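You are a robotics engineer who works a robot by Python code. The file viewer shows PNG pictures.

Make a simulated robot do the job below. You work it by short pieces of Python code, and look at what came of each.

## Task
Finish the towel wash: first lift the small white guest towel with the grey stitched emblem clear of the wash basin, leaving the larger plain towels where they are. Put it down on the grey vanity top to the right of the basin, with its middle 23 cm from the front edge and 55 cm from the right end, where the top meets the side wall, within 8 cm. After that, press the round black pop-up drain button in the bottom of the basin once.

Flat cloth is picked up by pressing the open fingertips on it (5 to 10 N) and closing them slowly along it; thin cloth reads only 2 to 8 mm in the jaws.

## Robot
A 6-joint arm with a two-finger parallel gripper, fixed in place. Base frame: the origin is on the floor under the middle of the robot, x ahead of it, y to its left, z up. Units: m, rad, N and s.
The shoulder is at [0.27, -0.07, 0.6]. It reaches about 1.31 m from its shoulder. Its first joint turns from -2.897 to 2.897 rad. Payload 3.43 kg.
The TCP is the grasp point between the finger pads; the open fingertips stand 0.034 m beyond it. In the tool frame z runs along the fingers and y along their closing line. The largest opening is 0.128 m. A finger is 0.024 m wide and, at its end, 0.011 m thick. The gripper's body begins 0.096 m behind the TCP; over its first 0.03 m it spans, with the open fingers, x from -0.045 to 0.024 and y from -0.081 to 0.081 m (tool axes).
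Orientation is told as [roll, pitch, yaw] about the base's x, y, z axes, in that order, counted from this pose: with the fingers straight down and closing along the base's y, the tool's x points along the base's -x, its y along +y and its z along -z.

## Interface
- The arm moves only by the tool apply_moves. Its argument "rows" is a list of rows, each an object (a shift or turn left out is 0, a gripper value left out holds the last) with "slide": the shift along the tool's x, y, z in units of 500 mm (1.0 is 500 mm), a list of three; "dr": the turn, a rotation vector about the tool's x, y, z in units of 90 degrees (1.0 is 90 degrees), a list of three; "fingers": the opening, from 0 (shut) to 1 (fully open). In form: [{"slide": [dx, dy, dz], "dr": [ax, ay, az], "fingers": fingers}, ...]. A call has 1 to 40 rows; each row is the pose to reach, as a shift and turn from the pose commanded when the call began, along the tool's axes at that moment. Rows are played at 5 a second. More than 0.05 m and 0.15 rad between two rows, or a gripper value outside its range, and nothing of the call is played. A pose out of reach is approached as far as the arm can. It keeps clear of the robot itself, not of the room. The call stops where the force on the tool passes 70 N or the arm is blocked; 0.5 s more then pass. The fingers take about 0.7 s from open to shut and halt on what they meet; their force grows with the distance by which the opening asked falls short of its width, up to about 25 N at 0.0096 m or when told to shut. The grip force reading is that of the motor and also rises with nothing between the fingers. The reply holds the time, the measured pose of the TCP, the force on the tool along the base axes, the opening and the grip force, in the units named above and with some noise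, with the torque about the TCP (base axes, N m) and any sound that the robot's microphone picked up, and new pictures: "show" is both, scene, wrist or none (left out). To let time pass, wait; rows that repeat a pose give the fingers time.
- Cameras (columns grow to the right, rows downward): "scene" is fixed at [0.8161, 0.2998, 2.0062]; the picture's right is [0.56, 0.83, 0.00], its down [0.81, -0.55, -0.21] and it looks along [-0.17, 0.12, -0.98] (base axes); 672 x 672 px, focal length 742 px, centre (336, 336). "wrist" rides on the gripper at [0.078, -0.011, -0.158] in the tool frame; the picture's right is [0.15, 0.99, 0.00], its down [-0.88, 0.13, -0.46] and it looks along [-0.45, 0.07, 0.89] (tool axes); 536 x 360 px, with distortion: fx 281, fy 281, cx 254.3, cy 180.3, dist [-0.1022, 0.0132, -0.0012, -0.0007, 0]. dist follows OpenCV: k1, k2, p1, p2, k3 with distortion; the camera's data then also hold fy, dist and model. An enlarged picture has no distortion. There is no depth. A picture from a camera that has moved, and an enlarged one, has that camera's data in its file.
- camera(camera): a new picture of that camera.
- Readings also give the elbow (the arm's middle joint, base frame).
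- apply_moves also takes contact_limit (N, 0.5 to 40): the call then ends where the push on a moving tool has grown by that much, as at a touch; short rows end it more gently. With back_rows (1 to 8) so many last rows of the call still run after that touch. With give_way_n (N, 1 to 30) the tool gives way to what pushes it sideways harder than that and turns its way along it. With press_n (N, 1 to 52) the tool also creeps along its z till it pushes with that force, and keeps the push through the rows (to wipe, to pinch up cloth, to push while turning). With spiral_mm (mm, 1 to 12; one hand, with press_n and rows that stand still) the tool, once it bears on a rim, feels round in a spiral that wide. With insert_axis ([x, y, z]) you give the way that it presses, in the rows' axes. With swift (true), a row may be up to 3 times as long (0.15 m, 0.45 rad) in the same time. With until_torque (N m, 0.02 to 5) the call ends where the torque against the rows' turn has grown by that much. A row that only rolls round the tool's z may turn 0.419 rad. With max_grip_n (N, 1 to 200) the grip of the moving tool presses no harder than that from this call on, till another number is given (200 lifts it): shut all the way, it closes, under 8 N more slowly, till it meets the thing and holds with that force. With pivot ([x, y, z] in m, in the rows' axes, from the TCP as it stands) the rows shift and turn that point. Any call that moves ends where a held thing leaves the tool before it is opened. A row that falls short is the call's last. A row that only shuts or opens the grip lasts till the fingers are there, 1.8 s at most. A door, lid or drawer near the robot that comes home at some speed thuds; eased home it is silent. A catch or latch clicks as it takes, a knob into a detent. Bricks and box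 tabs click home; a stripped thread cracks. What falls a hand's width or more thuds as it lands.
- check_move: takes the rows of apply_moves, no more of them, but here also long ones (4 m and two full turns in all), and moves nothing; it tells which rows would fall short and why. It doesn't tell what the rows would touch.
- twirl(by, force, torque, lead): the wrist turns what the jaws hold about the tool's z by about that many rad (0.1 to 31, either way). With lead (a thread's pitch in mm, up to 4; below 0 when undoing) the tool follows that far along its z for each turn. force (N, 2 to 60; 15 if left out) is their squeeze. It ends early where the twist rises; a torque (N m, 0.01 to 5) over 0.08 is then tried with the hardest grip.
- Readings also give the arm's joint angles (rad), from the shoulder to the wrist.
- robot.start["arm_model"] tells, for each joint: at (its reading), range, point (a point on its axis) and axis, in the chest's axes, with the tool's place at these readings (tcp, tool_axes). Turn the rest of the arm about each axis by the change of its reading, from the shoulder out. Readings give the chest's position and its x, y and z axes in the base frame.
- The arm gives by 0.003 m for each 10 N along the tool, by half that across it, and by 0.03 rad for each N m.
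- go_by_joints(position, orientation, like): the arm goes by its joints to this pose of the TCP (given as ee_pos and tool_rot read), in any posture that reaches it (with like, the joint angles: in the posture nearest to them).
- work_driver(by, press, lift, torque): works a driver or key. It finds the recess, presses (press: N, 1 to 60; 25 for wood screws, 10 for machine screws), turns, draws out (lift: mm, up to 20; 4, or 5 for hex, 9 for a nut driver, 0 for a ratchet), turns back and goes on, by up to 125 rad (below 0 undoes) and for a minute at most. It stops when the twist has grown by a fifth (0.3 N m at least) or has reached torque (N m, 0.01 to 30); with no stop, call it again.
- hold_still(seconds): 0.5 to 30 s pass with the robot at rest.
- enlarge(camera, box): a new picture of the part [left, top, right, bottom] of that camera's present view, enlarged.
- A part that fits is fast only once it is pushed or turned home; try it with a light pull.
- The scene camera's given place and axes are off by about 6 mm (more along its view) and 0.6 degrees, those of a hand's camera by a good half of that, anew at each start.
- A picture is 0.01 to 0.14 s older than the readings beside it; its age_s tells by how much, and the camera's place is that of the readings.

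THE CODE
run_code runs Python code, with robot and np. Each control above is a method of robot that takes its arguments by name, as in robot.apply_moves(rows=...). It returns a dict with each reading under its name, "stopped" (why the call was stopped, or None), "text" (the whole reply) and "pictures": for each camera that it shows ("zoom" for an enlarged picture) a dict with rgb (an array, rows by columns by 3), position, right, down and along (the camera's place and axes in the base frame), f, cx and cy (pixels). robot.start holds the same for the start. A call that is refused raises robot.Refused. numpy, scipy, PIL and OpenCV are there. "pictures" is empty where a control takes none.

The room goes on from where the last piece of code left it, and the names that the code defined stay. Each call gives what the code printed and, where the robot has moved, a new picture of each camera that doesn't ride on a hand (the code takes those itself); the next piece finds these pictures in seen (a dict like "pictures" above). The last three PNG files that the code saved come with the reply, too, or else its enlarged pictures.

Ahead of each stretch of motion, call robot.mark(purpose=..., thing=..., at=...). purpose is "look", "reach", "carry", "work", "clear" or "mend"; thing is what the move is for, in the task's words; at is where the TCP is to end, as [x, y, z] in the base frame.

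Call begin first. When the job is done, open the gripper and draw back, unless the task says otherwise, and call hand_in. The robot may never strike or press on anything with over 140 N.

Request:
begin()

```text
The code runs in /workdir/runs/start0.
time_s: 0.0
ee_pos: [0.2896, 0.3742, 1.1617]
tool_rot: [0.001, -0.001, 0.0]
ft_force: [-1.1, 0.1, 0.3]
ft_torque: [0.04, -0.05, -0.02]
gripper_width: 0.1281
gripper_force: 0.1
joint angles: [-1.529, -0.049, 0.0, 1.197, -0.002, 1.99, 1.529]
elbow: [0.2694, -0.0532, 1.1758]
chest position: [0.2712, -0.0004, 0.5981]
chest axes: [[1.0, 0.0, -0.0011], [0.0, 1.0, -0.0002], [0.0011, 0.0002, 1.0]]
at 0 s; pictures: scene
```

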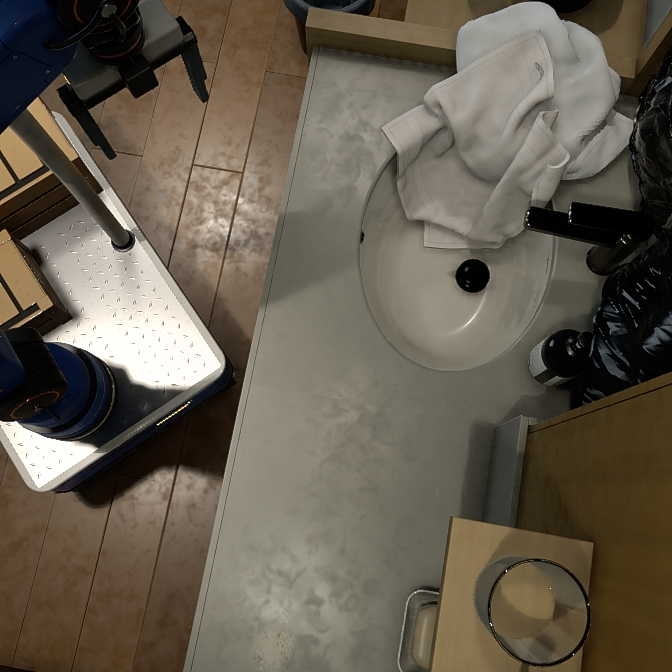

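```python
from PIL import Image
import cv2
print(robot.start.keys())
print(robot.start['text'])
print(robot.start['arm_model'])
s=robot.start['pictures']['scene']
print({k:v for k,v in s.items() if k!='rgb'})
w=robot.camera(camera='wrist'); print(w['text'])
print({k:v for k,v in w['pictures']['wrist'].items() if k!='rgb'})
Image.fromarray(w['pictures']['wrist']['rgb']).save('w0.png')
z=robot.enlarge(camera='scene',box=[360,0,660,300])
Image.fromarray(z['pictures']['zoom']['rgb']).save('z0.png')
print({k:v for k,v in z['pictures']['zoom'].items() if k!='rgb'}, z['pictures']['zoom']['rgb'].shape)
```

```text
dict_keys(['stopped', 'text', 'time_s', 'ee_pos', 'tool_rot', 'ft_force', 'ft_torque', 'gripper_width', 'gripper_force', 'joint angles', 'elbow', 'chest position', 'chest axes', 'pictures', 'arm_model'])
time_s: 0.0
ee_pos: [0.2896, 0.3742, 1.1617]
tool_rot: [0.001, -0.001, 0.0]
ft_force: [-1.1, 0.1, 0.3]
ft_torque: [0.04, -0.05, -0.02]
gripper_width: 0.1281
gripper_force: 0.1
joint angles: [-1.529, -0.049, 0.0, 1.197, -0.002, 1.99, 1.529]
elbow: [0.2694, -0.0532, 1.1758]
chest position: [0.2712, -0.0004, 0.5981]
chest axes: [[1.0, 0.0, -0.0011], [0.0, 1.0, -0.0002], [0.0011, 0.0002, 1.0]]
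{'at': [-1.52908, -0.04817, 0.0, 1.19817, -0.00087, 1.99037, 1.52821], 'range': [[-2.86234, 2.86234], [-1.46608, 2.05949], [0.0, 0.0], [0.03491, 2.56563], [-2.86234, 2.86234], [-2.00713, 2.00713], [-3.00197, 3.00197]], 'point': [[-0.0005, -0.0701, -0.1635], [-0.0007, -0.0701, 0.0015], [-0.0012, -0.0784, 0.173], [-0.0006, -0.053, 0.5754], [0.0045, 0.071, 0.6802], [0.017, 0.3733, 0.8157], [0.0171, 0.3734, 0.7457]], 'axis': [[0.0011, 0.0002, -1.0], [-0.9991, 0.0418, -0.0011], [0.0, 0.0, 0.0], [-0.9991, 0.0418, -0.0011], [0.0377, 0.9118, 0.4088], [-0.9991, 0.0422, -0.002], [0.002, 0.0015, -1.0]], 'slides': [False, False, False, False, False, False, False], 'tcp': [0.0175, 0.3737, 0.5647], 'tool_axes': [[-1.0, -0.0005, -0.002], [-0.0005, 1.0, 0.0014], [0.002, 0.0015, -1.0]]}
{'position': array([0.8161, 0.2998, 2.0062]), 'right': array([0.562 , 0.8271, 0.    ]), 'down': array([ 0.8092, -0.5499, -0.207 ]), 'along': array([-0.1712,  0.1163, -0.9783]), 'f': 741.9, 'cx': 336.0, 'cy': 336.0, 'age_s': 0.037}
taken
{'position': array([0.2123, 0.3613, 1.3186]), 'right': array([-0.1458,  0.9894,  0.0024]), 'down': array([0.8801, 0.1286, 0.4571]), 'along': array([ 0.4519,  0.0688, -0.8894]), 'f': 281.0, 'cx': 254.3, 'cy': 180.3, 'fy': 281.0, 'dist': array([-0.1022,  0.0132, -0.0012, -0.0007,  0.    ]), 'model': 'radial', 'age_s': 0.021}
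{'position': array([0.8161, 0.2998, 2.0062]), 'right': array([0.562 , 0.8271, 0.    ]), 'down': array([ 0.8092, -0.5499, -0.207 ]), 'along': array([-0.1712,  0.1163, -0.9783]), 'f': 1661.9, 'cx': -53.8, 'cy': 752.6, 'age_s': 0.037} (672, 672, 3)
at 0 s; pictures: w0.png, z0.png
```

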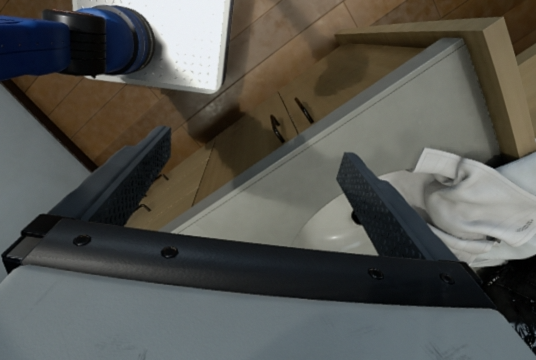

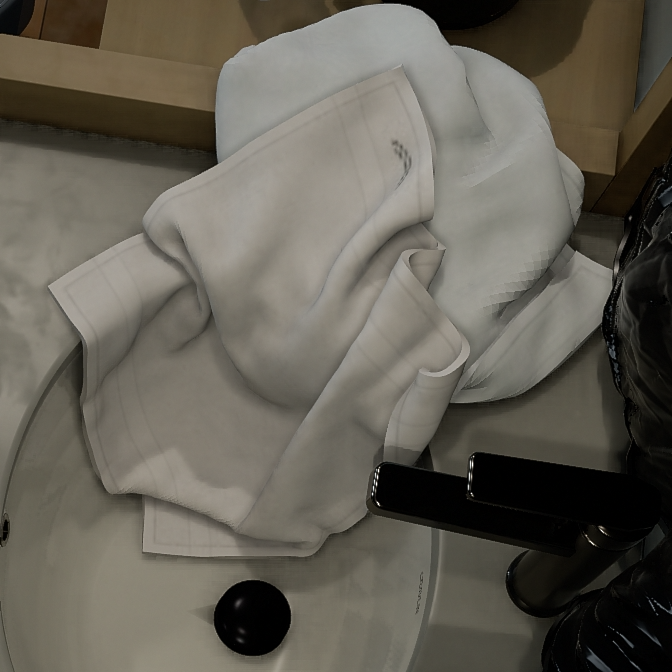

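```python
def zoom(box,name,cam='scene'):
    z=robot.enlarge(camera=cam,box=box)['pictures']['zoom']
    Image.fromarray(z['rgb']).save(name); return z
za=zoom([130,372,430,672],'za.png')
zb=zoom([372,372,672,672],'zb.png')
zc=zoom([336,100,536,300],'zc.png','wrist')
```

```text
at 0 s; pictures: za.png, zb.png, zc.png
```

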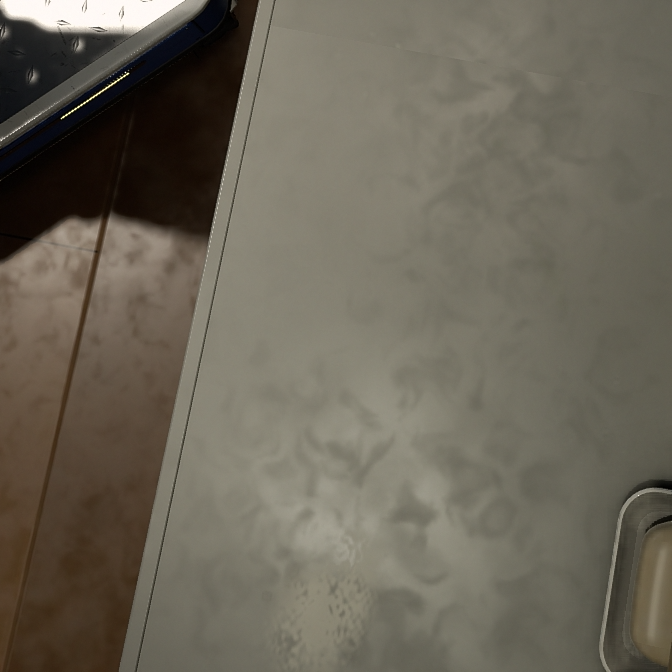

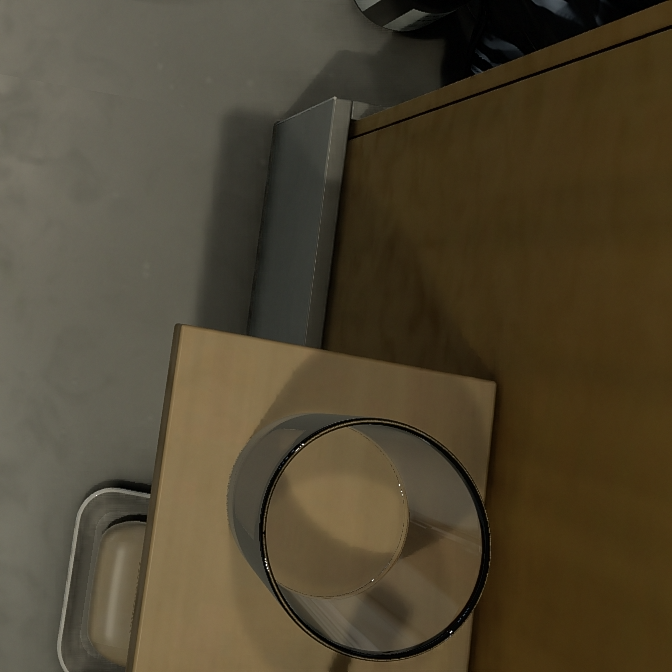

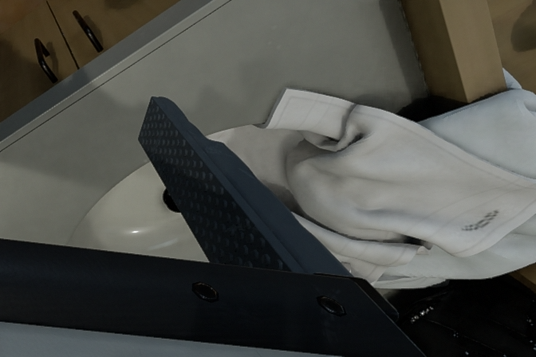

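```python
S0=robot.start['pictures']['scene']; W0=w['pictures']['wrist']
def ray(p,u,v):
    if 'dist' in p:
        K=np.array([[p['f'],0,p['cx']],[0,p['fy'],p['cy']],[0,0,1]])
        x,y=cv2.undistortPoints(np.array([[[u,v]]],float),K,np.array(p['dist'])).ravel()
    else:
        x=(u-p['cx'])/p['f']; y=(v-p['cy'])/p.get('fy',p['f'])
    d=x*p['right']+y*p['down']+p['along']
    return np.array(p['position']),d/np.linalg.norm(d)
def onz(p,u,v,z):
    o,d=ray(p,u,v); return o+d*(z-o[2])/d[2]
def tri(*obs):
    A=np.zeros((3,3));b=np.zeros(3);rs=[]
    for p,u,v in obs:
        o,d=ray(p,u,v);M=np.eye(3)-np.outer(d,d);A+=M;b+=M@o;rs.append((o,M))
    X=np.linalg.solve(A,b)
    return X,[round(float(np.linalg.norm(M@(X-o))),4) for o,M in rs]
def proj(p,X):
    d=np.array(X)-p['position'];x=d@p['right']/(d@p['along']);y=d@p['down']/(d@p['along'])
    if 'dist' in p:
        k1,k2,p1,p2,k3=p['dist'];r2=x*x+y*y;k=1+k1*r2+k2*r2*r2
        x,y=x*k+2*p1*x*y+p2*(r2+2*x*x),y*k+p1*(r2+2*y*y)+2*p2*x*y
    return np.array([p['f']*x+p['cx'],p.get('fy',p['f'])*y+p['cy']])
z1=zoom([0,50,240,250],'z1.png','wrist')
z2=zoom([400,0,536,100],'z2.png','wrist')
z3=zoom([270,0,382,112],'z3.png')
print(z1['rgb'].shape,z2['rgb'].shape)
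```

```text
(357, 536, 3) (357, 536, 3)
at 0 s; pictures: z1.png, z2.png, z3.png
```

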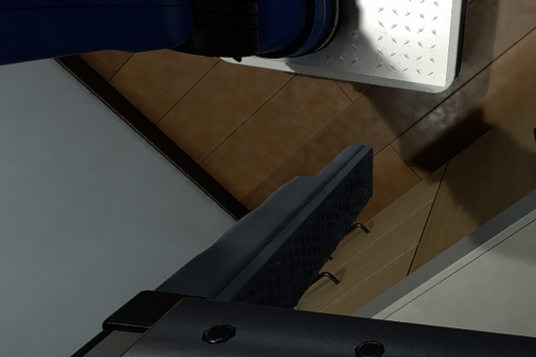

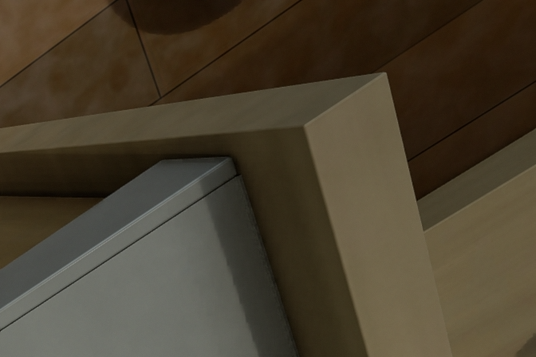

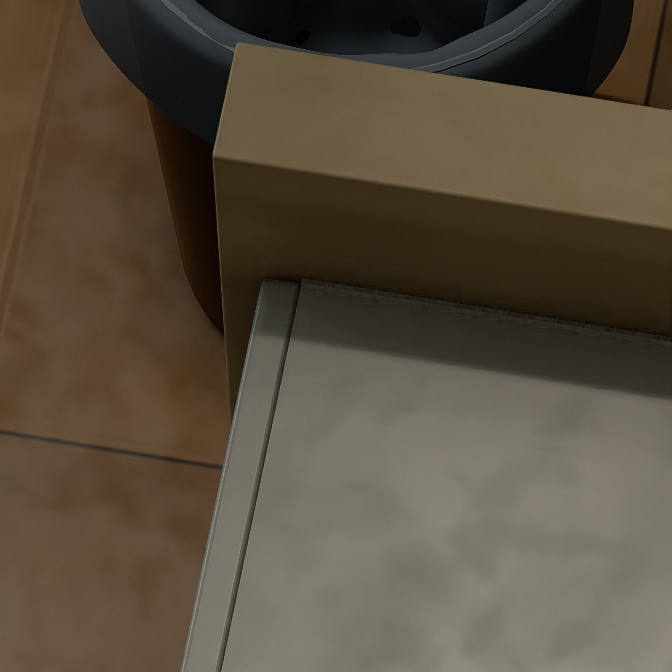

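```python
np.set_printoptions(precision=4,suppress=True)
print('top corner',tri((z3,262,282),(z2,230,158)))
print('groove',tri((z3,300,283),(z2,240,174)))
print('panel in',tri((z3,214,155),(z2,305,125)))
print('panel out',tri((z3,237,43),(z2,386,72)))
z0=z['pictures']['zoom']
print('towel corner near',tri((z0,49,287),(zc,287,89)))
print('emblem',tri((z0,402,156),(zc,482,220)))
for zt in (0.84,0.86):
    print(zt,[onz(z3,262,282,zt),onz(z3,182,670,zt),onz(za,258,0,zt),onz(za,119,670,zt)])
print([onz(z1,82,57,0),onz(z1,248,210,0)])
print([onz(z1,55,60,0.08),onz(z1,236,220,0.08)])
```

```text
top corner (array([0.1492, 0.7059, 0.8226]), [0.0039, 0.0039])
groove (array([0.1558, 0.7151, 0.8229]), [0.004, 0.004])
panel in (array([0.1374, 0.6988, 0.8748]), [0.0034, 0.0034])
panel out (array([0.1123, 0.7233, 0.8769]), [0.0033, 0.0033])
towel corner near (array([0.3473, 0.716 , 0.8228]), [0.0029, 0.0029])
emblem (array([0.4434, 0.9555, 0.9073]), [0.0015, 0.0015])
0.84 [array([0.1622, 0.6968, 0.84  ]), array([0.252, 0.609, 0.84 ]), array([0.5792, 0.2861, 0.84  ]), array([ 0.9015, -0.0293,  0.84  ])]
0.86 [array([0.1734, 0.69  , 0.86  ]), array([0.2617, 0.6037, 0.86  ]), array([0.5833, 0.2863, 0.86  ]), array([ 0.9   , -0.0237,  0.86  ])]
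[array([ 0.5147, -0.7669,  0.    ]), array([ 0.9198, -0.3709,  0.    ])]
[array([ 0.5141, -0.7691,  0.08  ]), array([ 0.9163, -0.3663,  0.08  ])]
at 0 s; pictures: none, as the robot has not moved
```

```python
ZT=0.82
a=onz(z3,262,282,ZT);b=onz(za,119,670,ZT)
U=(b-a)/np.linalg.norm(b-a);V=np.array([-U[1],U[0],0]);Z=np.array([0,0,1.])
def uv(X): return np.array([X@U,X@V,X[2]])
def xyz(u,v,z): return u*U+v*V+z*Z
print(U,V,np.degrees(np.arctan2(V[1],V[0])),uv(a),uv(b))
print('wall',uv(onz(z1,82,57,0)),uv(onz(z1,248,210,0)))
print('backsplash foot',uv(onz(zb,274,124,ZT)),uv(onz(zb,247,333,ZT)))
for zz in (0.9,0.92,0.95): print('bs top',uv(onz(zb,335,98,zz)),uv(onz(zb,352,102,zz)))
for zz in (1.1,1.2,1.3,1.4): print('shelf',uv(onz(zb,177,325,zz)),uv(onz(zb,496,381,zz)))
print('basin right',uv(onz(S0,450,371,ZT)),'front',uv(onz(S0,359,250,ZT)),'back',uv(onz(S0,556,260,ZT)))
print('tap foot',uv(onz(S0,600,260,ZT)))
for zz in (0.66,0.7,0.74): print('drain',uv(onz(z0,252,617,zz)))
for zz in (0.95,1.0,1.05): print('spout tip',uv(onz(z0,372,487,zz)),uv(onz(z0,470,477,zz)))
print('shoulder',uv(np.array([.27,-.07,.6])),'tcp',uv(np.array(robot.start['ee_pos'])))
T=xyz(0.37,uv(a)[1]+0.23,ZT);print(T,proj(S0,T))
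z4=zoom([375,20,495,140],'z4.png')
z5=zoom([470,60,590,180],'z5.png')
z6=zoom([380,110,580,310],'z6.png')
```

```text
[ 0.7134 -0.7007  0.    ] [0.7007 0.7134 0.    ] 45.51455819771389 [-0.3853  0.6078  0.82  ] [0.6687 0.6078 0.82  ]
wall [ 0.9046 -0.1864  0.    ] [0.9161 0.3799 0.    ]
backsplash foot [0.2265 1.0155 0.82  ] [0.373  1.0166 0.82  ]
bs top [0.212  1.0376 0.9   ] [0.2126 1.0491 0.9   ]
bs top [0.2149 1.0331 0.92  ] [0.2155 1.0443 0.92  ]
bs top [0.2192 1.0263 0.95  ] [0.2198 1.0372 0.95  ]
shelf [0.3753 0.9251 1.1   ] [0.3737 1.0945 1.1   ]
shelf [0.375  0.9097 1.2   ] [0.3735 1.0604 1.2   ]
shelf [0.3746 0.8943 1.3   ] [0.3734 1.0264 1.3   ]
shelf [0.3743 0.8789 1.4   ] [0.3732 0.9923 1.4   ]
basin right [0.1493 0.9327 0.82  ] front [-0.0266  0.7525  0.82  ] back [-0.0681  1.0793  0.82  ]
tap foot [-0.0812  1.1516  0.82  ]
drain [-0.069   0.9675  0.66  ]
drain [-0.0559  0.9621  0.7   ]
drain [-0.0428  0.9567  0.74  ]
spout tip [-0.0784  0.9949  0.95  ] [-0.0973  1.0589  0.95  ]
spout tip [-0.0571  0.985   1.    ] [-0.0751  1.046   1.    ]
spout tip [-0.0358  0.9751  1.05  ] [-0.0529  1.033   1.05  ]
shoulder [0.2417 0.1393 0.6   ] tcp [-0.0556  0.4699  1.1617]
[0.851  0.3384 0.82  ] [369.0246 497.6766]
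at 0 s; pictures: z4.png, z5.png, z6.png
```

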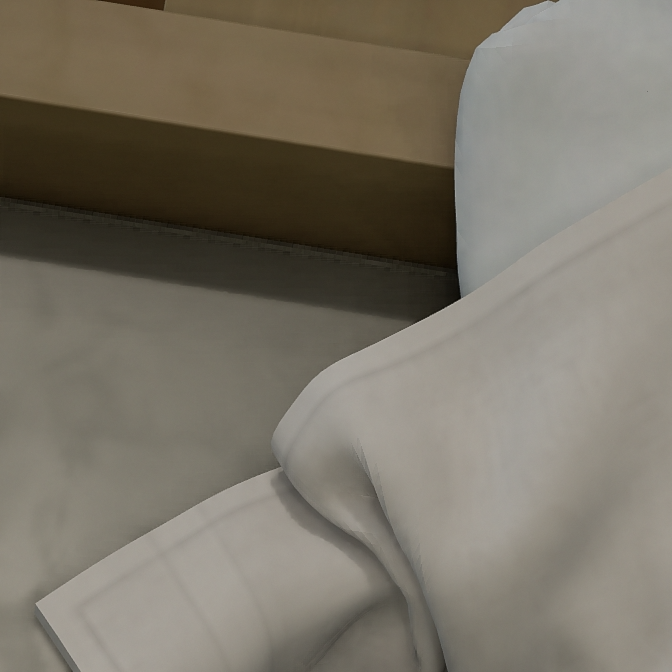

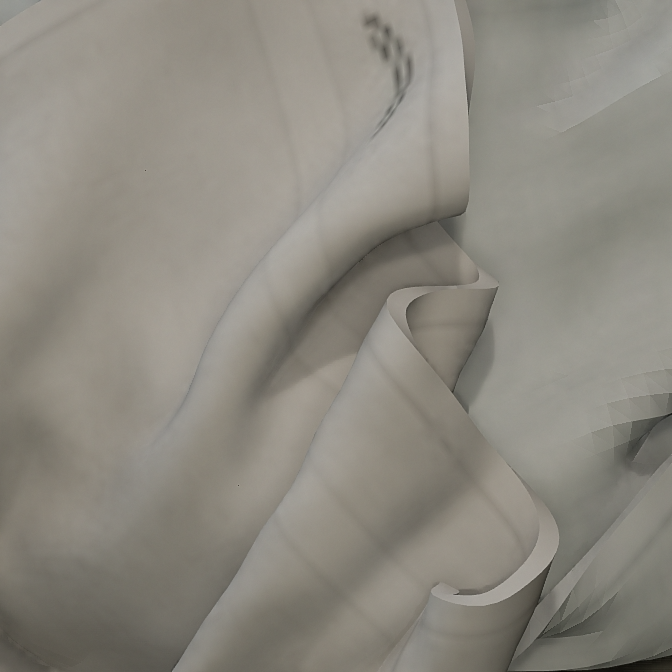

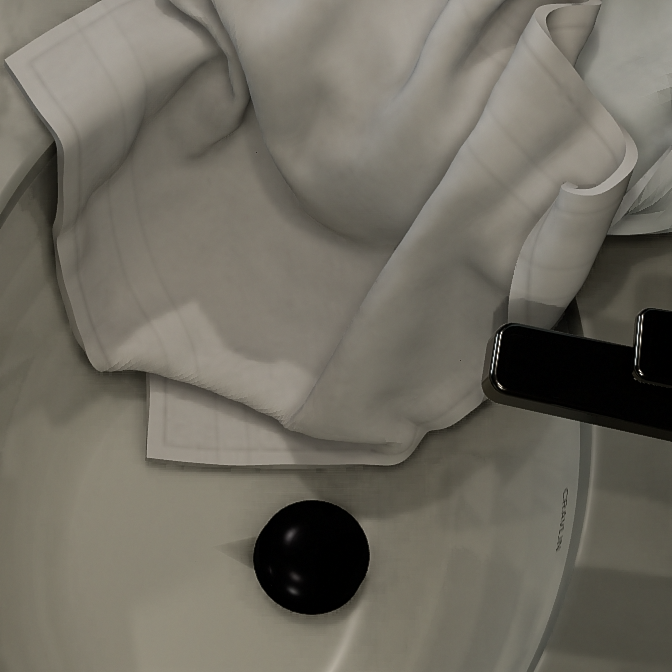

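```python
def zoom2(box,name,cam='wrist',k=2,g=0.75):
    z=robot.enlarge(camera=cam,box=box)['pictures']['zoom']
    im=(255*(z['rgb']/255.)**g).astype(np.uint8)
    Image.fromarray(im).resize((im.shape[1]*k,im.shape[0]*k),Image.BICUBIC).save(name); return z
z7=zoom2([400,135,536,275],'z7.png')
z8=zoom2([436,205,536,275],'z8.png')
z9=zoom2([440,110,570,240],'z9.png','scene',k=1)
```

```text
at 0 s; pictures: z7.png, z8.png, z9.png
```

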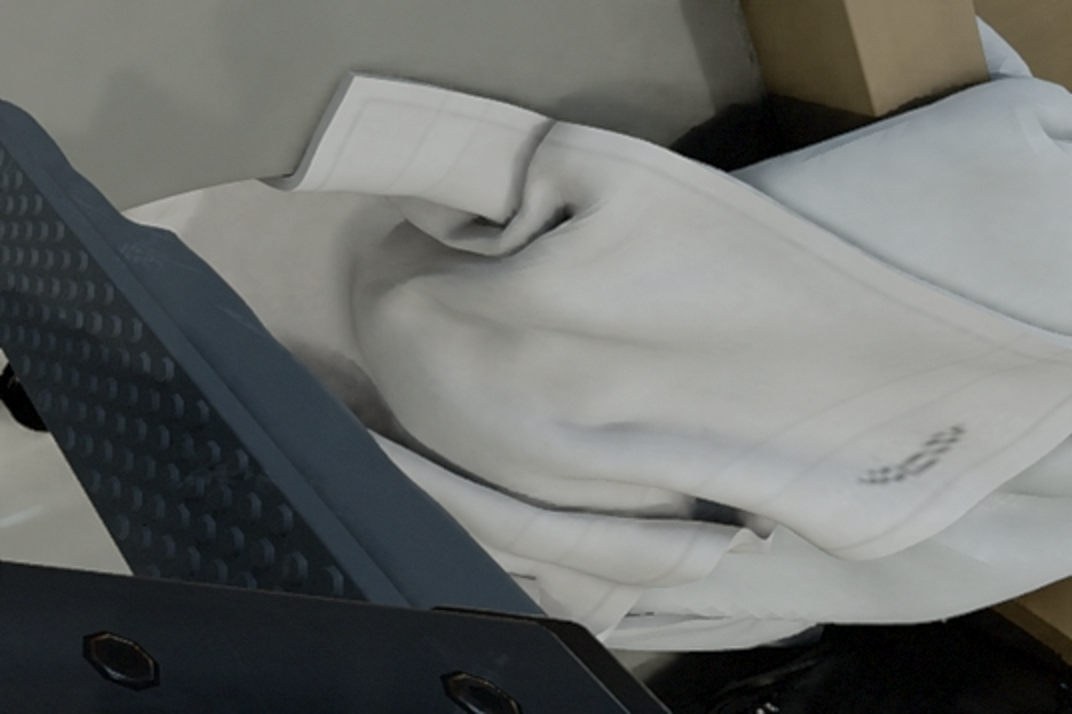

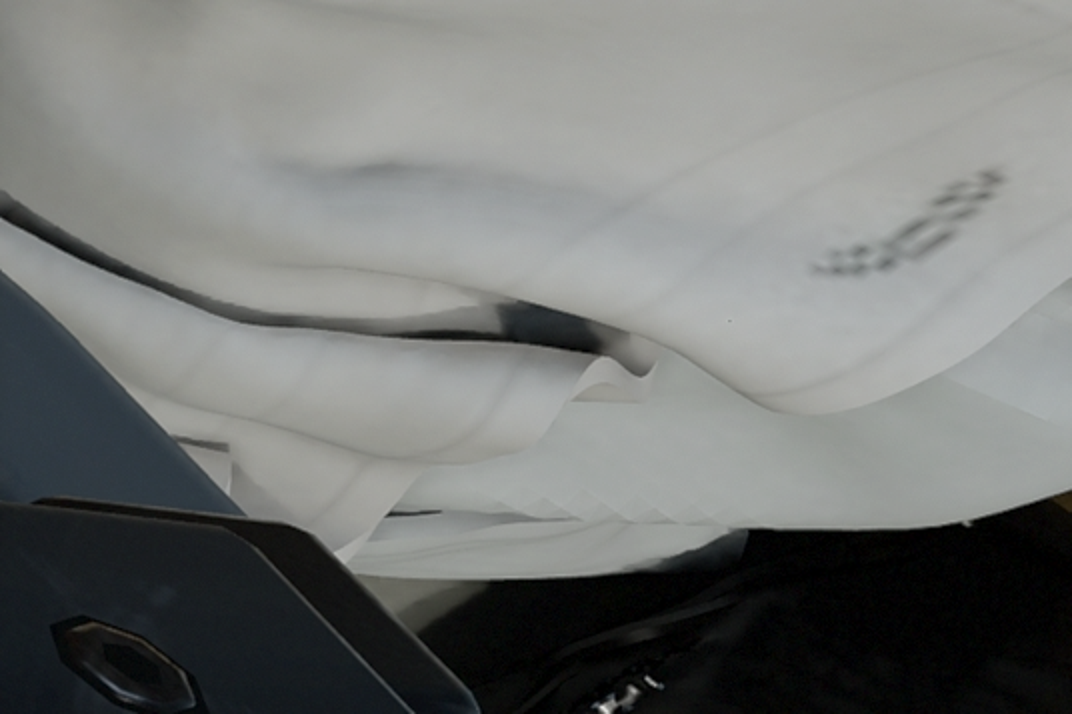

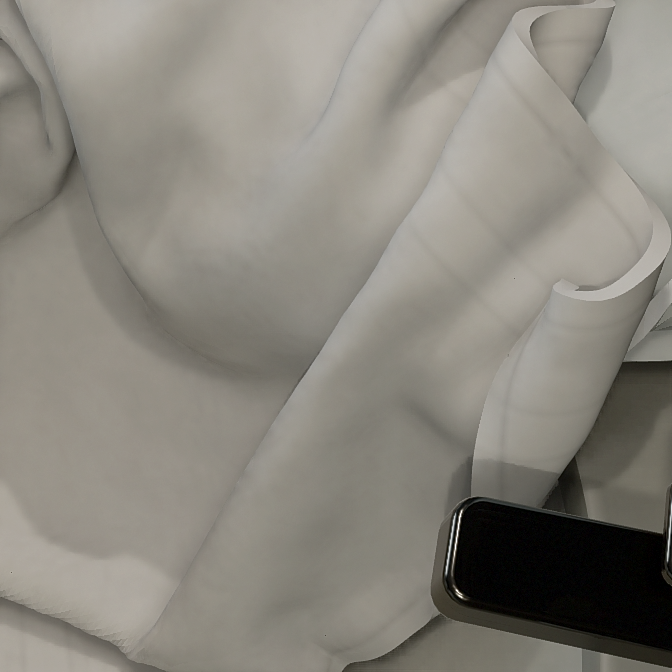

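```python
def tuv(name,*o):
    X,e=tri(*o);print(name,uv(X),e);return X
tuv('ridge edge',(z5,395,295),(z8,300,179))
tuv('stripe2',(z5,315,470),(z8,152,182))
tuv('stripe3',(z5,280,520),(z8,102,175))
tuv('small ridge end',(z5,160,440),(z8,135,84))
tuv('bulge',(z9,145,260),(z7,200,147))
tuv('fold',(z4,278,460),(z7,277,61))
tuv('A',(z4,37,604),(z7,176,37))
tuv('emb',(z5,372,18),(z8,497,88))
for p in [(385,165),(368,195),(359,250),(375,322),(410,360),(450,371),(500,354),(535,315),(556,260)]: print(p,uv(onz(S0,*p,ZT)))
```

```text
ridge edge [-0.2884  1.0066  0.8946] [0.0018, 0.0018]
stripe2 [-0.2394  0.9942  0.8737] [0.0008, 0.0008]
stripe3 [-0.2249  0.9873  0.8647] [0.0007, 0.0007]
small ridge end [-0.2558  0.9518  0.8519] [0.0037, 0.0037]
bulge [-0.2448  0.9147  0.7735] [0.0021, 0.0021]
fold [-0.3107  0.8189  0.8305] [0.0021, 0.0021]
A [-0.2542  0.7534  0.8215] [0.0021, 0.0021]
emb [-0.3658  0.9861  0.9085] [0.0007, 0.0007]
(385, 165) [-0.1853  0.7701  0.82  ]
(368, 195) [-0.126   0.7507  0.82  ]
(359, 250) [-0.0266  0.7525  0.82  ]
(375, 322) [0.0907 0.7997 0.82  ]
(410, 360) [0.143  0.8662 0.82  ]
(450, 371) [0.1493 0.9327 0.82  ]
(500, 354) [0.107  1.0086 0.82  ]
(535, 315) [0.0321 1.0565 0.82  ]
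(556, 260) [-0.0681  1.0793  0.82  ]
at 0 s; pictures: none, as the robot has not moved
```

```python
from scipy.spatial.transform import Rotation as Rot, Slerp
from scipy.interpolate import CubicSpline, PchipInterpolator
R0=np.diag([-1.,1,-1])
def Rof(rpy): return Rot.from_euler('xyz',rpy).as_matrix()@R0
def Rmk(yaw,lean=0,side=0):
    # lean: hand's body toward the robot (-V); side: body toward +U
    return (Rot.from_rotvec(V*np.radians(side))*Rot.from_rotvec(U*np.radians(lean))*Rot.from_euler('z',yaw,degrees=True)).as_matrix()@R0
last=robot.start; fing=1.0
def plan(pts,R1=None,f1=None,step=0.045,ease=True):
    p0=np.array(last['ee_pos']);Ra=Rof(last['tool_rot'])
    if R1 is None:R1=Ra
    P=np.array([p0]+list(pts));d=np.r_[0,np.cumsum(np.linalg.norm(np.diff(P,axis=0),axis=1))]
    Q=np.array([uv(p) for p in P])
    c=PchipInterpolator(d,Q);tt=np.linspace(0,d[-1],400);C=np.array([xyz(*q) for q in c(tt)])
    L=np.r_[0,np.cumsum(np.linalg.norm(np.diff(C,axis=0),axis=1))]
    rv=Rot.from_matrix(Ra.T@R1).as_rotvec()
    for n in range(2,41):
        wgt=np.array([min(1,(i+1)/3,(n-i)/3) if ease else 1 for i in range(n)],float);wgt/=wgt.sum()
        if wgt.max()*L[-1]<=step and wgt.max()*np.linalg.norm(rv)<=0.13:break
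    rows=[]
    for s_ in np.cumsum(wgt):
        p=np.array([np.interp(s_*L[-1],L,C[:,k]) for k in range(3)])
        r={'slide':(Ra.T@(p-p0)/0.5).tolist(),'dr':(rv*s_/(np.pi/2)).tolist()}
        if f1 is not None:r['fingers']=float(np.clip(fing+(f1-fing)*s_,0,1))
        rows.append(r)
    return rows
def play(rows,**kw):
    global last,fing
    last=robot.apply_moves(rows=rows,**kw)
    for r in rows: fing=r.get('fingers',fing)
    print(last['text']);print('uv',uv(np.array(last['ee_pos'])))
    return last
def wshot(name,k=2,g=0.8):
    p=robot.camera(camera='wrist')['pictures']['wrist']
    im=(255*(p['rgb']/255.)**g).astype(np.uint8)
    Image.fromarray(im).resize((536*k,360*k),Image.BICUBIC).save(name);return p
Rg=Rmk(-58,15)
print('tool z',uv(Rg[:,2]),'x',uv(Rg[:,0]),'y',uv(Rg[:,1]))
G=xyz(-0.20,0.975,0.83)
H=G-0.19*Rg[:,2];print(uv(H))
rows=plan([xyz(-0.17,0.82,1.11),H],Rg,0.65)
print(robot.check_move(rows=rows)['text'])
robot.mark(purpose='reach',thing='small white guest towel',at=H.tolist())
play(rows)
W1=wshot('w1.png')
```

```text
tool z [-0.      0.2588 -0.9659] x [-0.9723  0.2257  0.0605] y [0.2337 0.9392 0.2517]
[-0.2     0.9258  1.0135]
would fall short: row 10, 11, 12, 13, 14 (row 10: joint 5 at its end (1 is at the shoulder); short by 0.032 m and 0.07 rad; no clear posture reaches the last pose from here; it does with the tool turned by [0.436, 0.262, 0.14] rad about the base axes)
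time_s: 3.2
ee_pos: [0.4498, 0.6994, 1.1098]
tool_rot: [0.193, 0.015, -0.715]
ft_force: [0.7, -1.1, 0.4]
ft_torque: [0.01, -0.02, -0.02]
gripper_width: 0.0946
gripper_force: 0.0
joint angles: [-1.367, 0.634, 0.0, 0.307, -0.091, 2.021, 2.037]
elbow: [0.3457, 0.296, 1.0366]
out of reach, approached as far as the arm can: row 10 (row 10: joint 5 at its end (1 is at the shoulder); short by 0.022 m and 0.035 rad)
joints allow a turn about the tool's z of: [0.873, -4.887]
chest position: [0.2715, 0.0018, 0.598]
chest axes: [[1.0, 0.0, -0.0013], [0.0, 1.0, -0.0019], [0.0013, 0.0019, 1.0]]
uv [-0.1692  0.8142  1.1098]
at 3 s; pictures: scene, w1.png
```

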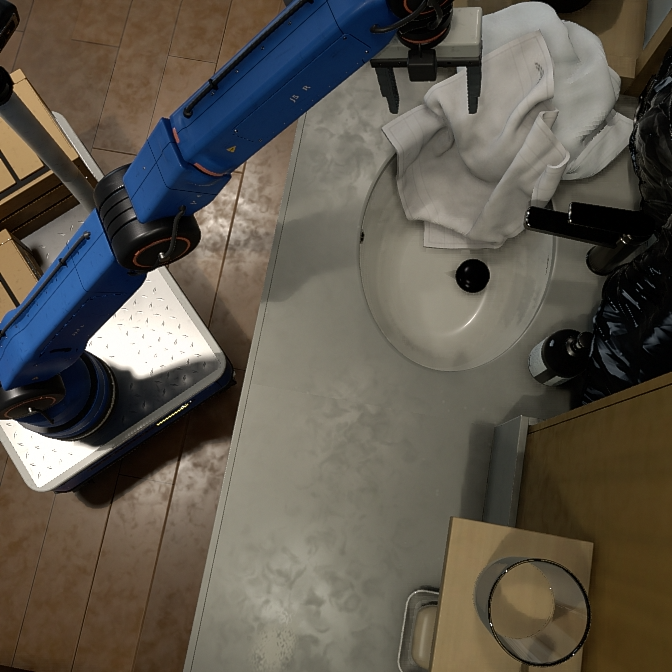

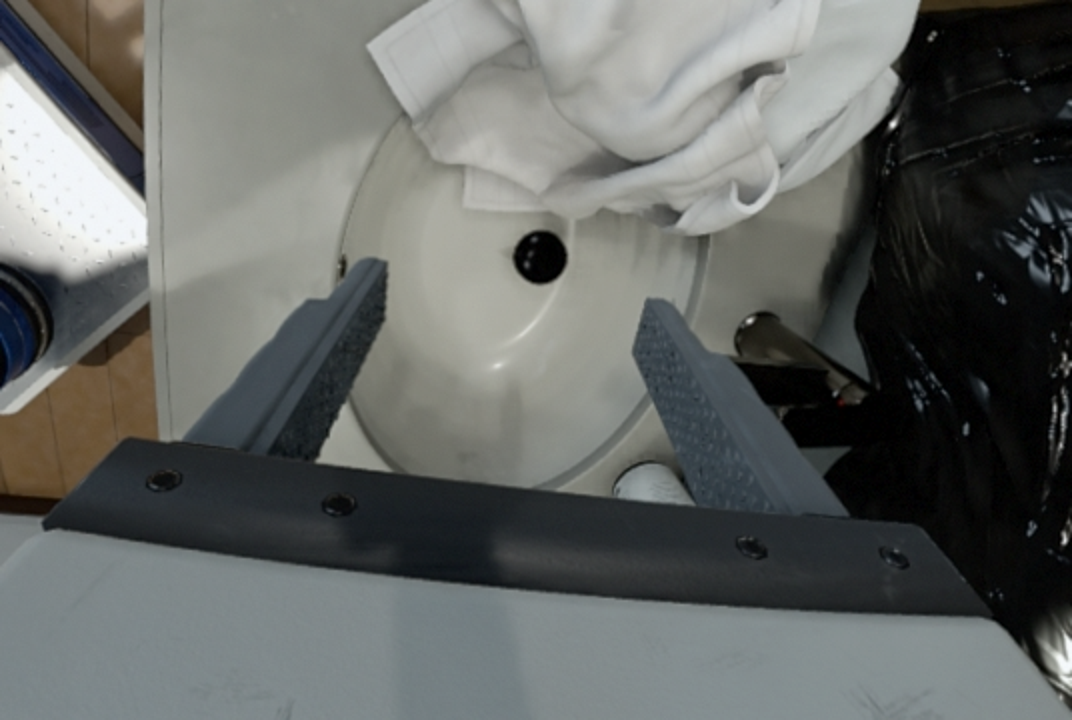

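```python
from scipy.optimize import least_squares
AM=robot.start['arm_model'];CP=np.array(robot.start['chest position']);CA=np.array(robot.start['chest axes']).T
def fk(q,pts=False):
    Rr=np.eye(3);t=np.zeros(3);out=[]
    for i in range(7):
        p=np.array(AM['point'][i]);out.append(CP+CA@(Rr@p+t))
        Ri=Rot.from_rotvec(np.array(AM['axis'][i])*(q[i]-AM['at'][i])).as_matrix()
        t=t+Rr@(p-Ri@p);Rr=Rr@Ri
    P=CP+CA@(Rr@np.array(AM['tcp'])+t);Rt=CA@Rr@np.array(AM['tool_axes']).T
    return (P,Rt,out) if pts else (P,Rt)
print(fk(last['joint angles'])[0],last['ee_pos'])
def ik(P,Rt,q0=None):
    q0=np.array(last['joint angles'] if q0 is None else q0);idx=[0,1,3,4,5,6]
    def f(x):
        q=np.zeros(7);q[idx]=x;p,r=fk(q);return np.r_[p-P,0.3*Rot.from_matrix(r@Rt.T).as_rotvec()]
    x0=q0[idx].copy();x0[2]=max(x0[2],.4)
    r=least_squares(f,x0,bounds=([-9,-9,0.03,-9,-9,-9],[9]*6));q=np.zeros(7);q[idx]=r.x;return q,round(float(np.linalg.norm(r.fun)),4)
for name,p in [('grasp',(-0.2,0.975,0.83)),('pre',(-0.18,0.92,0.93)),('lift',(-0.15,0.86,1.1)),('lift2',(-0.1,0.85,1.22)),('carry',(0.25,0.82,1.22)),('place',(0.42,0.84,0.87)),('drain',(-0.06,0.95,0.72))]:
    for lean,side in [(15,0),(25,0),(25,10),(35,10),(45,10)]:
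        print(name,lean,side,*ik(xyz(*p),Rmk(-58,lean,side)))
tuv('drain',(z6,311,557),(W1,270,128.5))
tuv('A',(z4,37,604),(W1,183,23))
tuv('B',(z6,147,459),(W1,231.5,104))
tuv('ridge edge',(z5,395,295),(W1,378,39.5))
tuv('D?',(z5,435,590),(W1,366,91))
y1=zoom2([230,0,410,120],'y1.png')
y2=zoom2([320,140,470,240],'y2.png',g=0.5)
y3=zoom2([0,200,120,280],'y3.png')
```

```text
[0.4501 0.6961 1.1115] [0.4498, 0.6994, 1.1098]
grasp 15 0 [-1.3156  0.7005  0.      0.8309 -0.1315  1.3836  2.3377] 0.0
grasp 25 0 [-1.3396  0.6081  0.      1.0266 -0.2437  1.139   2.413 ] 0.0
grasp 25 10 [-1.299   0.5639  0.      1.1097 -0.0789  1.006   2.3768] 0.0
grasp 35 10 [-1.326   0.5027  0.      1.2564 -0.2402  0.7849  2.5116] 0.0
grasp 45 10 [-1.3533  0.4606  0.      1.3821 -0.5029  0.5968  2.7548] 0.0
pre 15 0 [-1.3277  0.5934  0.      0.8147 -0.1322  1.5074  2.3334] 0.0
pre 25 0 [-1.3539  0.4968  0.      1.0099 -0.2373  1.2667  2.3953] 0.0
pre 25 10 [-1.3107  0.4505  0.      1.0922 -0.0791  1.1375  2.3783] 0.0
pre 35 10 [-1.3403  0.3833  0.      1.241  -0.2234  0.9193  2.4888] 0.0
pre 45 10 [-1.3703  0.3339  0.      1.3715 -0.4385  0.7267  2.6776] 0.0
lift 15 0 [-1.3338  0.721   0.      0.1701 -0.1482  2.0172  2.2662] 0.0016
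lift 25 0 [-1.3627  0.4762  0.      0.675  -0.2297  1.6148  2.3211] 0.0
lift 25 10 [-1.3157  0.4118  0.      0.7899 -0.0743  1.4778  2.3563] 0.0
lift 35 10 [-1.3484  0.3148  0.      0.9879 -0.1926  1.2358  2.4227] 0.0
lift 45 10 [-1.3818  0.2417  0.      1.152  -0.3469  1.0197  2.5363] 0.0
lift2 15 0 [-1.2852  0.6116  0.      0.17   -0.1457  2.0164  2.2064] 0.0549
lift2 25 0 [-1.3118  0.6032  0.      0.17   -0.2305  1.9216  2.1912] 0.0259
lift2 25 10 [-1.2592  0.5944  0.      0.17   -0.0518  1.8822  2.2814] 0.0143
lift2 35 10 [-1.2906  0.4132  0.      0.5463 -0.1484  1.5653  2.3115] 0.0
lift2 45 10 [-1.3234  0.2795  0.      0.8298 -0.2653  1.2745  2.3844] 0.0
carry 15 0 [-0.7822  0.4636  0.      0.3398  0.0037  2.0765  1.7967] 0.0
carry 25 0 [-0.7813  0.2654  0.      0.719   0.0057  1.721   1.7957] 0.0
carry 25 10 [-0.7128  0.2631  0.      0.7315  0.1946  1.7153  1.8343] 0.0
carry 35 10 [-0.7141  0.1415  0.      0.9554  0.1907  1.4401  1.8158] 0.0
carry 45 10 [-0.7184  0.0439  0.      1.1408  0.1919  1.1787  1.8026] 0.0
place 15 0 [-0.5221  0.2254  0.      1.509   0.0762  1.1558  1.5126] 0.0
place 25 0 [-0.5043  0.1585  0.      1.6277  0.1503  0.9407  1.4536] 0.0
place 25 10 [-0.4445  0.1809  0.      1.6059  0.3515  1.0166  1.3605] 0.0
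place 35 10 [-0.4287  0.1231  0.      1.7239  0.4834  0.8144  1.247 ] 0.0
place 45 10 [-0.4155  0.0774  0.      1.8373  0.6962  0.6259  1.0516] 0.0
drain 15 0 [-1.1798  0.5285  0.      1.3585 -0.1148  1.0143  2.241 ] 0.0
drain 25 0 [-1.1999  0.4683  0.      1.4901 -0.2363  0.7926  2.3453] 0.0
drain 25 10 [-1.1516  0.4451  0.      1.5352 -0.0005  0.6935  2.2031] 0.0
drain 35 10 [-1.175   0.4021  0.      1.6509 -0.1808  0.4675  2.378 ] 0.0
drain 45 10 [-1.1997  0.3761  0.      1.7543 -0.6473  0.2789  2.8437] 0.0
drain [-0.0759  0.9692  0.6353] [0.0018, 0.0018]
A [-0.2545  0.7517  0.8165] [0.001, 0.001]
B [-0.1178  0.8681  0.6346] [0.0015, 0.0015]
ridge edge [-0.2894  1.0075  0.8904] [0.0006, 0.0006]
D? [-0.2175  1.0384  0.8549] [0.0011, 0.0011]
at 3 s; pictures: y1.png, y2.png, y3.png
```

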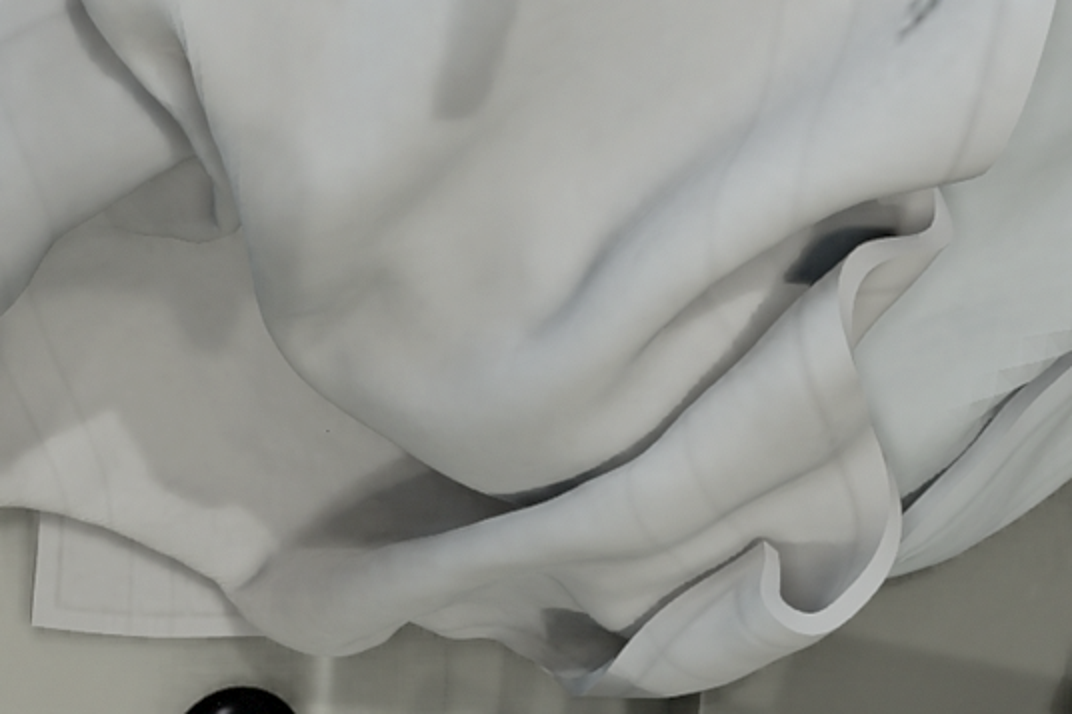

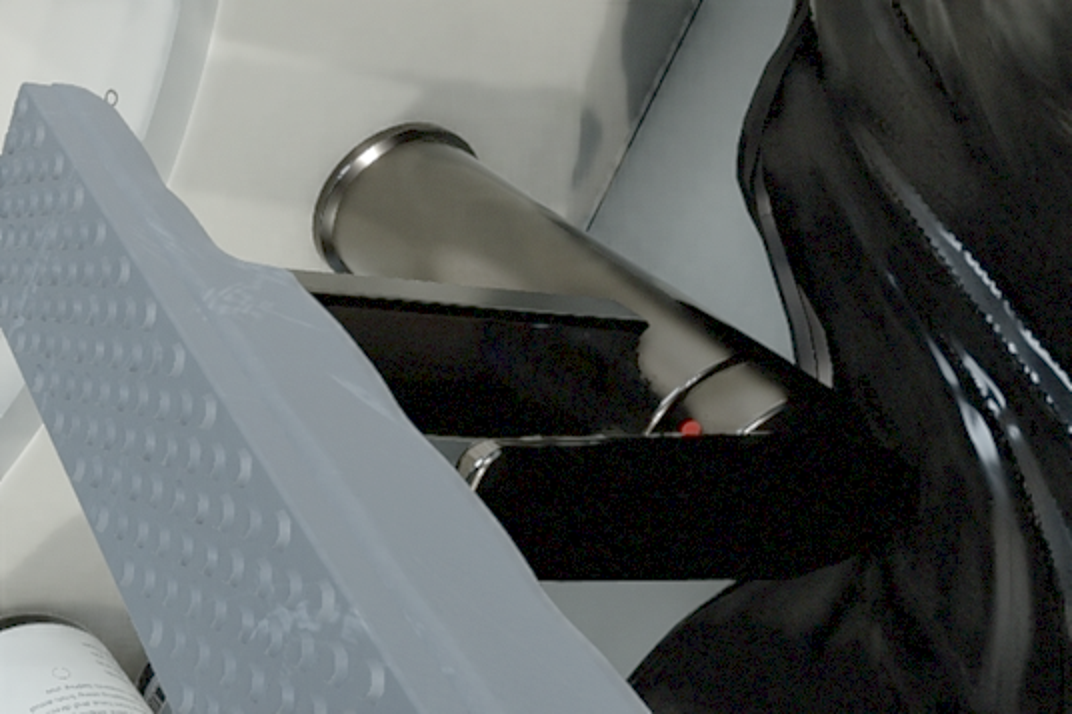

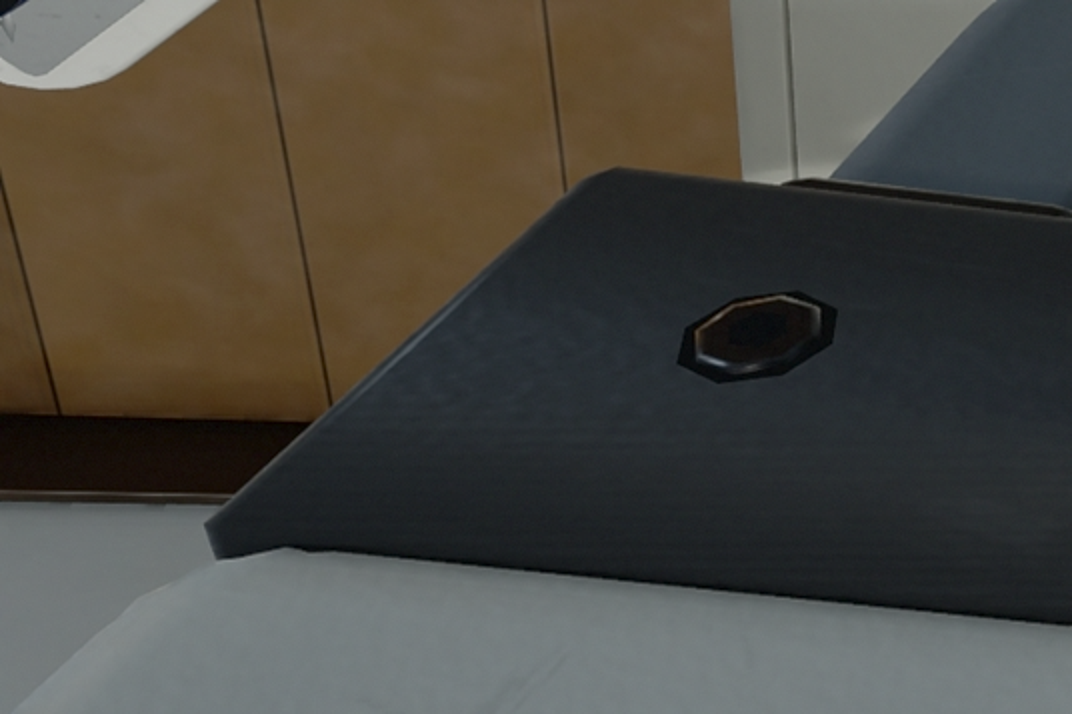

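```python
def dens(P,n=300):
    P=np.array(P,float);d=np.r_[0,np.cumsum(np.linalg.norm(np.diff(P,axis=0),axis=1))];t=np.linspace(0,d[-1],n)
    return np.c_[np.interp(t,d,P[:,0]),np.interp(t,d,P[:,1])]
def curve(pa,A,pb,B):
    B=dens(B)
    for a_ in A:
        r=[tri((pa,*a_),(pb,*b_)) for b_ in B];i=int(np.argmin([e[0] for X,e in r]));print(a_,B[i]*2,uv(r[i][0]),r[i][1])
curve(z9,[(515,15),(440,160),(400,228),(360,285),(320,350),(285,400),(250,450),(180,575),(135,655)],y1,np.array([(850,255),(750,350),(680,415),(630,460),(520,510),(400,540),(300,548),(240,588)])/2)
print()
curve(z9,[(75,150),(100,230),(140,295),(200,350),(270,372)],y1,np.array([(235,190),(255,290),(285,355),(350,415),(430,465),(500,497)])/2)
tuv('s2',(z9,440,160),(y1,340,208));tuv('s3',(z9,400,228),(y1,315,230));tuv('end',(z9,135,655),(y1,118,294))
tuv('lever tip',(z0,473,456),(y2,243,222))
print('wall',uv(onz(y3,0,207,0)),uv(onz(y3,150,211,0)))
for zz in (0.08,0.1,0.12):print(uv(onz(y3,0,245,zz)),uv(onz(y3,0,251,zz)))
```

```text
(515, 15) [837.8187 266.5723] [-0.2858  1.0048  0.8945] [0.0, 0.0]
(440, 160) [682.221  412.9376] [-0.2474  0.9929  0.8666] [0.0001, 0.0001]
(400, 228) [610.9634 468.653 ] [-0.2299  0.986   0.8508] [0.0001, 0.0001]
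(360, 285) [545.4098 498.4501] [-0.2178  0.979   0.831 ] [0.0, 0.0]
(320, 350) [479.549  520.1127] [-0.2062  0.9734  0.8026] [0.0001, 0.0001]
(285, 400) [428.3199 532.92  ] [-0.1974  0.9678  0.7787] [0.0001, 0.0001]
(250, 450) [381.2462 541.5003] [-0.1893  0.9625  0.7522] [0.0001, 0.0001]
(180, 575) [287.9313 556.0458] [-0.1698  0.9545  0.6776] [0.0002, 0.0002]
(135, 655) [240. 588.] [-0.1495  0.9474  0.6439] [0.0009, 0.0009]

(75, 150) [244.6638 238.3188] [-0.2664  0.8823  0.7974] [0.0, 0.0]
(100, 230) [259.029  298.7295] [-0.2531  0.8975  0.769 ] [0.0, 0.0]
(140, 295) [291.6428 361.1318] [-0.2382  0.9161  0.7554] [0.0001, 0.0001]
(200, 350) [343.8248 409.2998] [-0.2274  0.9412  0.743 ] [0.0001, 0.0001]
(270, 372) [412.926  454.3287] [-0.2186  0.9651  0.7535] [0.0, 0.0]
s2 [-0.2467  0.9925  0.8673] [0.0003, 0.0003]
s3 [-0.2318  0.9882  0.851 ] [0.0027, 0.0027]
end [-0.1494  0.9467  0.6434] [0.0001, 0.0001]
lever tip [-0.0932  1.0481  0.9919] [0.0003, 0.0003]
wall [ 0.9103 -0.1413  0.    ] [0.9116 0.022  0.    ]
[ 0.8984 -0.0947  0.08  ] [ 0.9082 -0.0965  0.08  ]
[ 0.8792 -0.0802  0.1   ] [ 0.8888 -0.0819  0.1   ]
[ 0.8599 -0.0656  0.12  ] [ 0.8694 -0.0673  0.12  ]
at 3 s; pictures: none, as the robot has not moved
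```

```python
def ok(rows):
    c=robot.check_move(rows=rows);print('check:',c['text']);return 'fall short' not in c['text']
Rg=Rmk(-72,30,5)
print('tool z',uv(Rg[:,2]),'x',uv(Rg[:,0]),'y',uv(Rg[:,1]))
G=xyz(-0.20,0.978,0.782)
H=G-0.11*Rg[:,2];print(uv(H))
rows=plan([xyz(-0.183,0.87,0.975),H],Rg,0.55)
if ok(rows):
    robot.mark(purpose='reach',thing='small white guest towel',at=G.tolist())
    play(rows)
    W2=wshot('w2.png')
    print(proj(W2,G)*2,[proj(W2,G+0.034*Rg[:,2]+s_*0.035*Rg[:,1])*2 for s_ in (-1,1)])
```

```text
tool z [-0.0755  0.5    -0.8627] x [-0.8634  0.4001  0.3074] y [0.4989 0.7681 0.4015]
[-0.1917  0.923   0.8769]
check: every row is in reach
time_s: 5.4
ee_pos: [0.5096, 0.7937, 0.8774]
tool_rot: [0.433, 0.314, -1.206]
ft_force: [-0.2, -0.3, -0.5]
ft_torque: [0.0, -0.04, 0.0]
gripper_width: 0.0699
gripper_force: 0.1
joint angles: [-1.358, 0.445, 0.0, 1.218, -0.239, 0.997, 2.714]
elbow: [0.3301, 0.207, 1.0956]
joints allow a turn about the tool's z of: [0.175, -5.585]
chest position: [0.2715, 0.0016, 0.598]
chest axes: [[1.0, 0.0, -0.0013], [0.0, 1.0, -0.0017], [0.0013, 0.0017, 1.0]]
uv [-0.1926  0.9233  0.8774]
[509.018 256.007] [array([445.5283, 228.8796]), array([571.9257, 247.9799])]
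at 5 s; pictures: scene, w2.png
```

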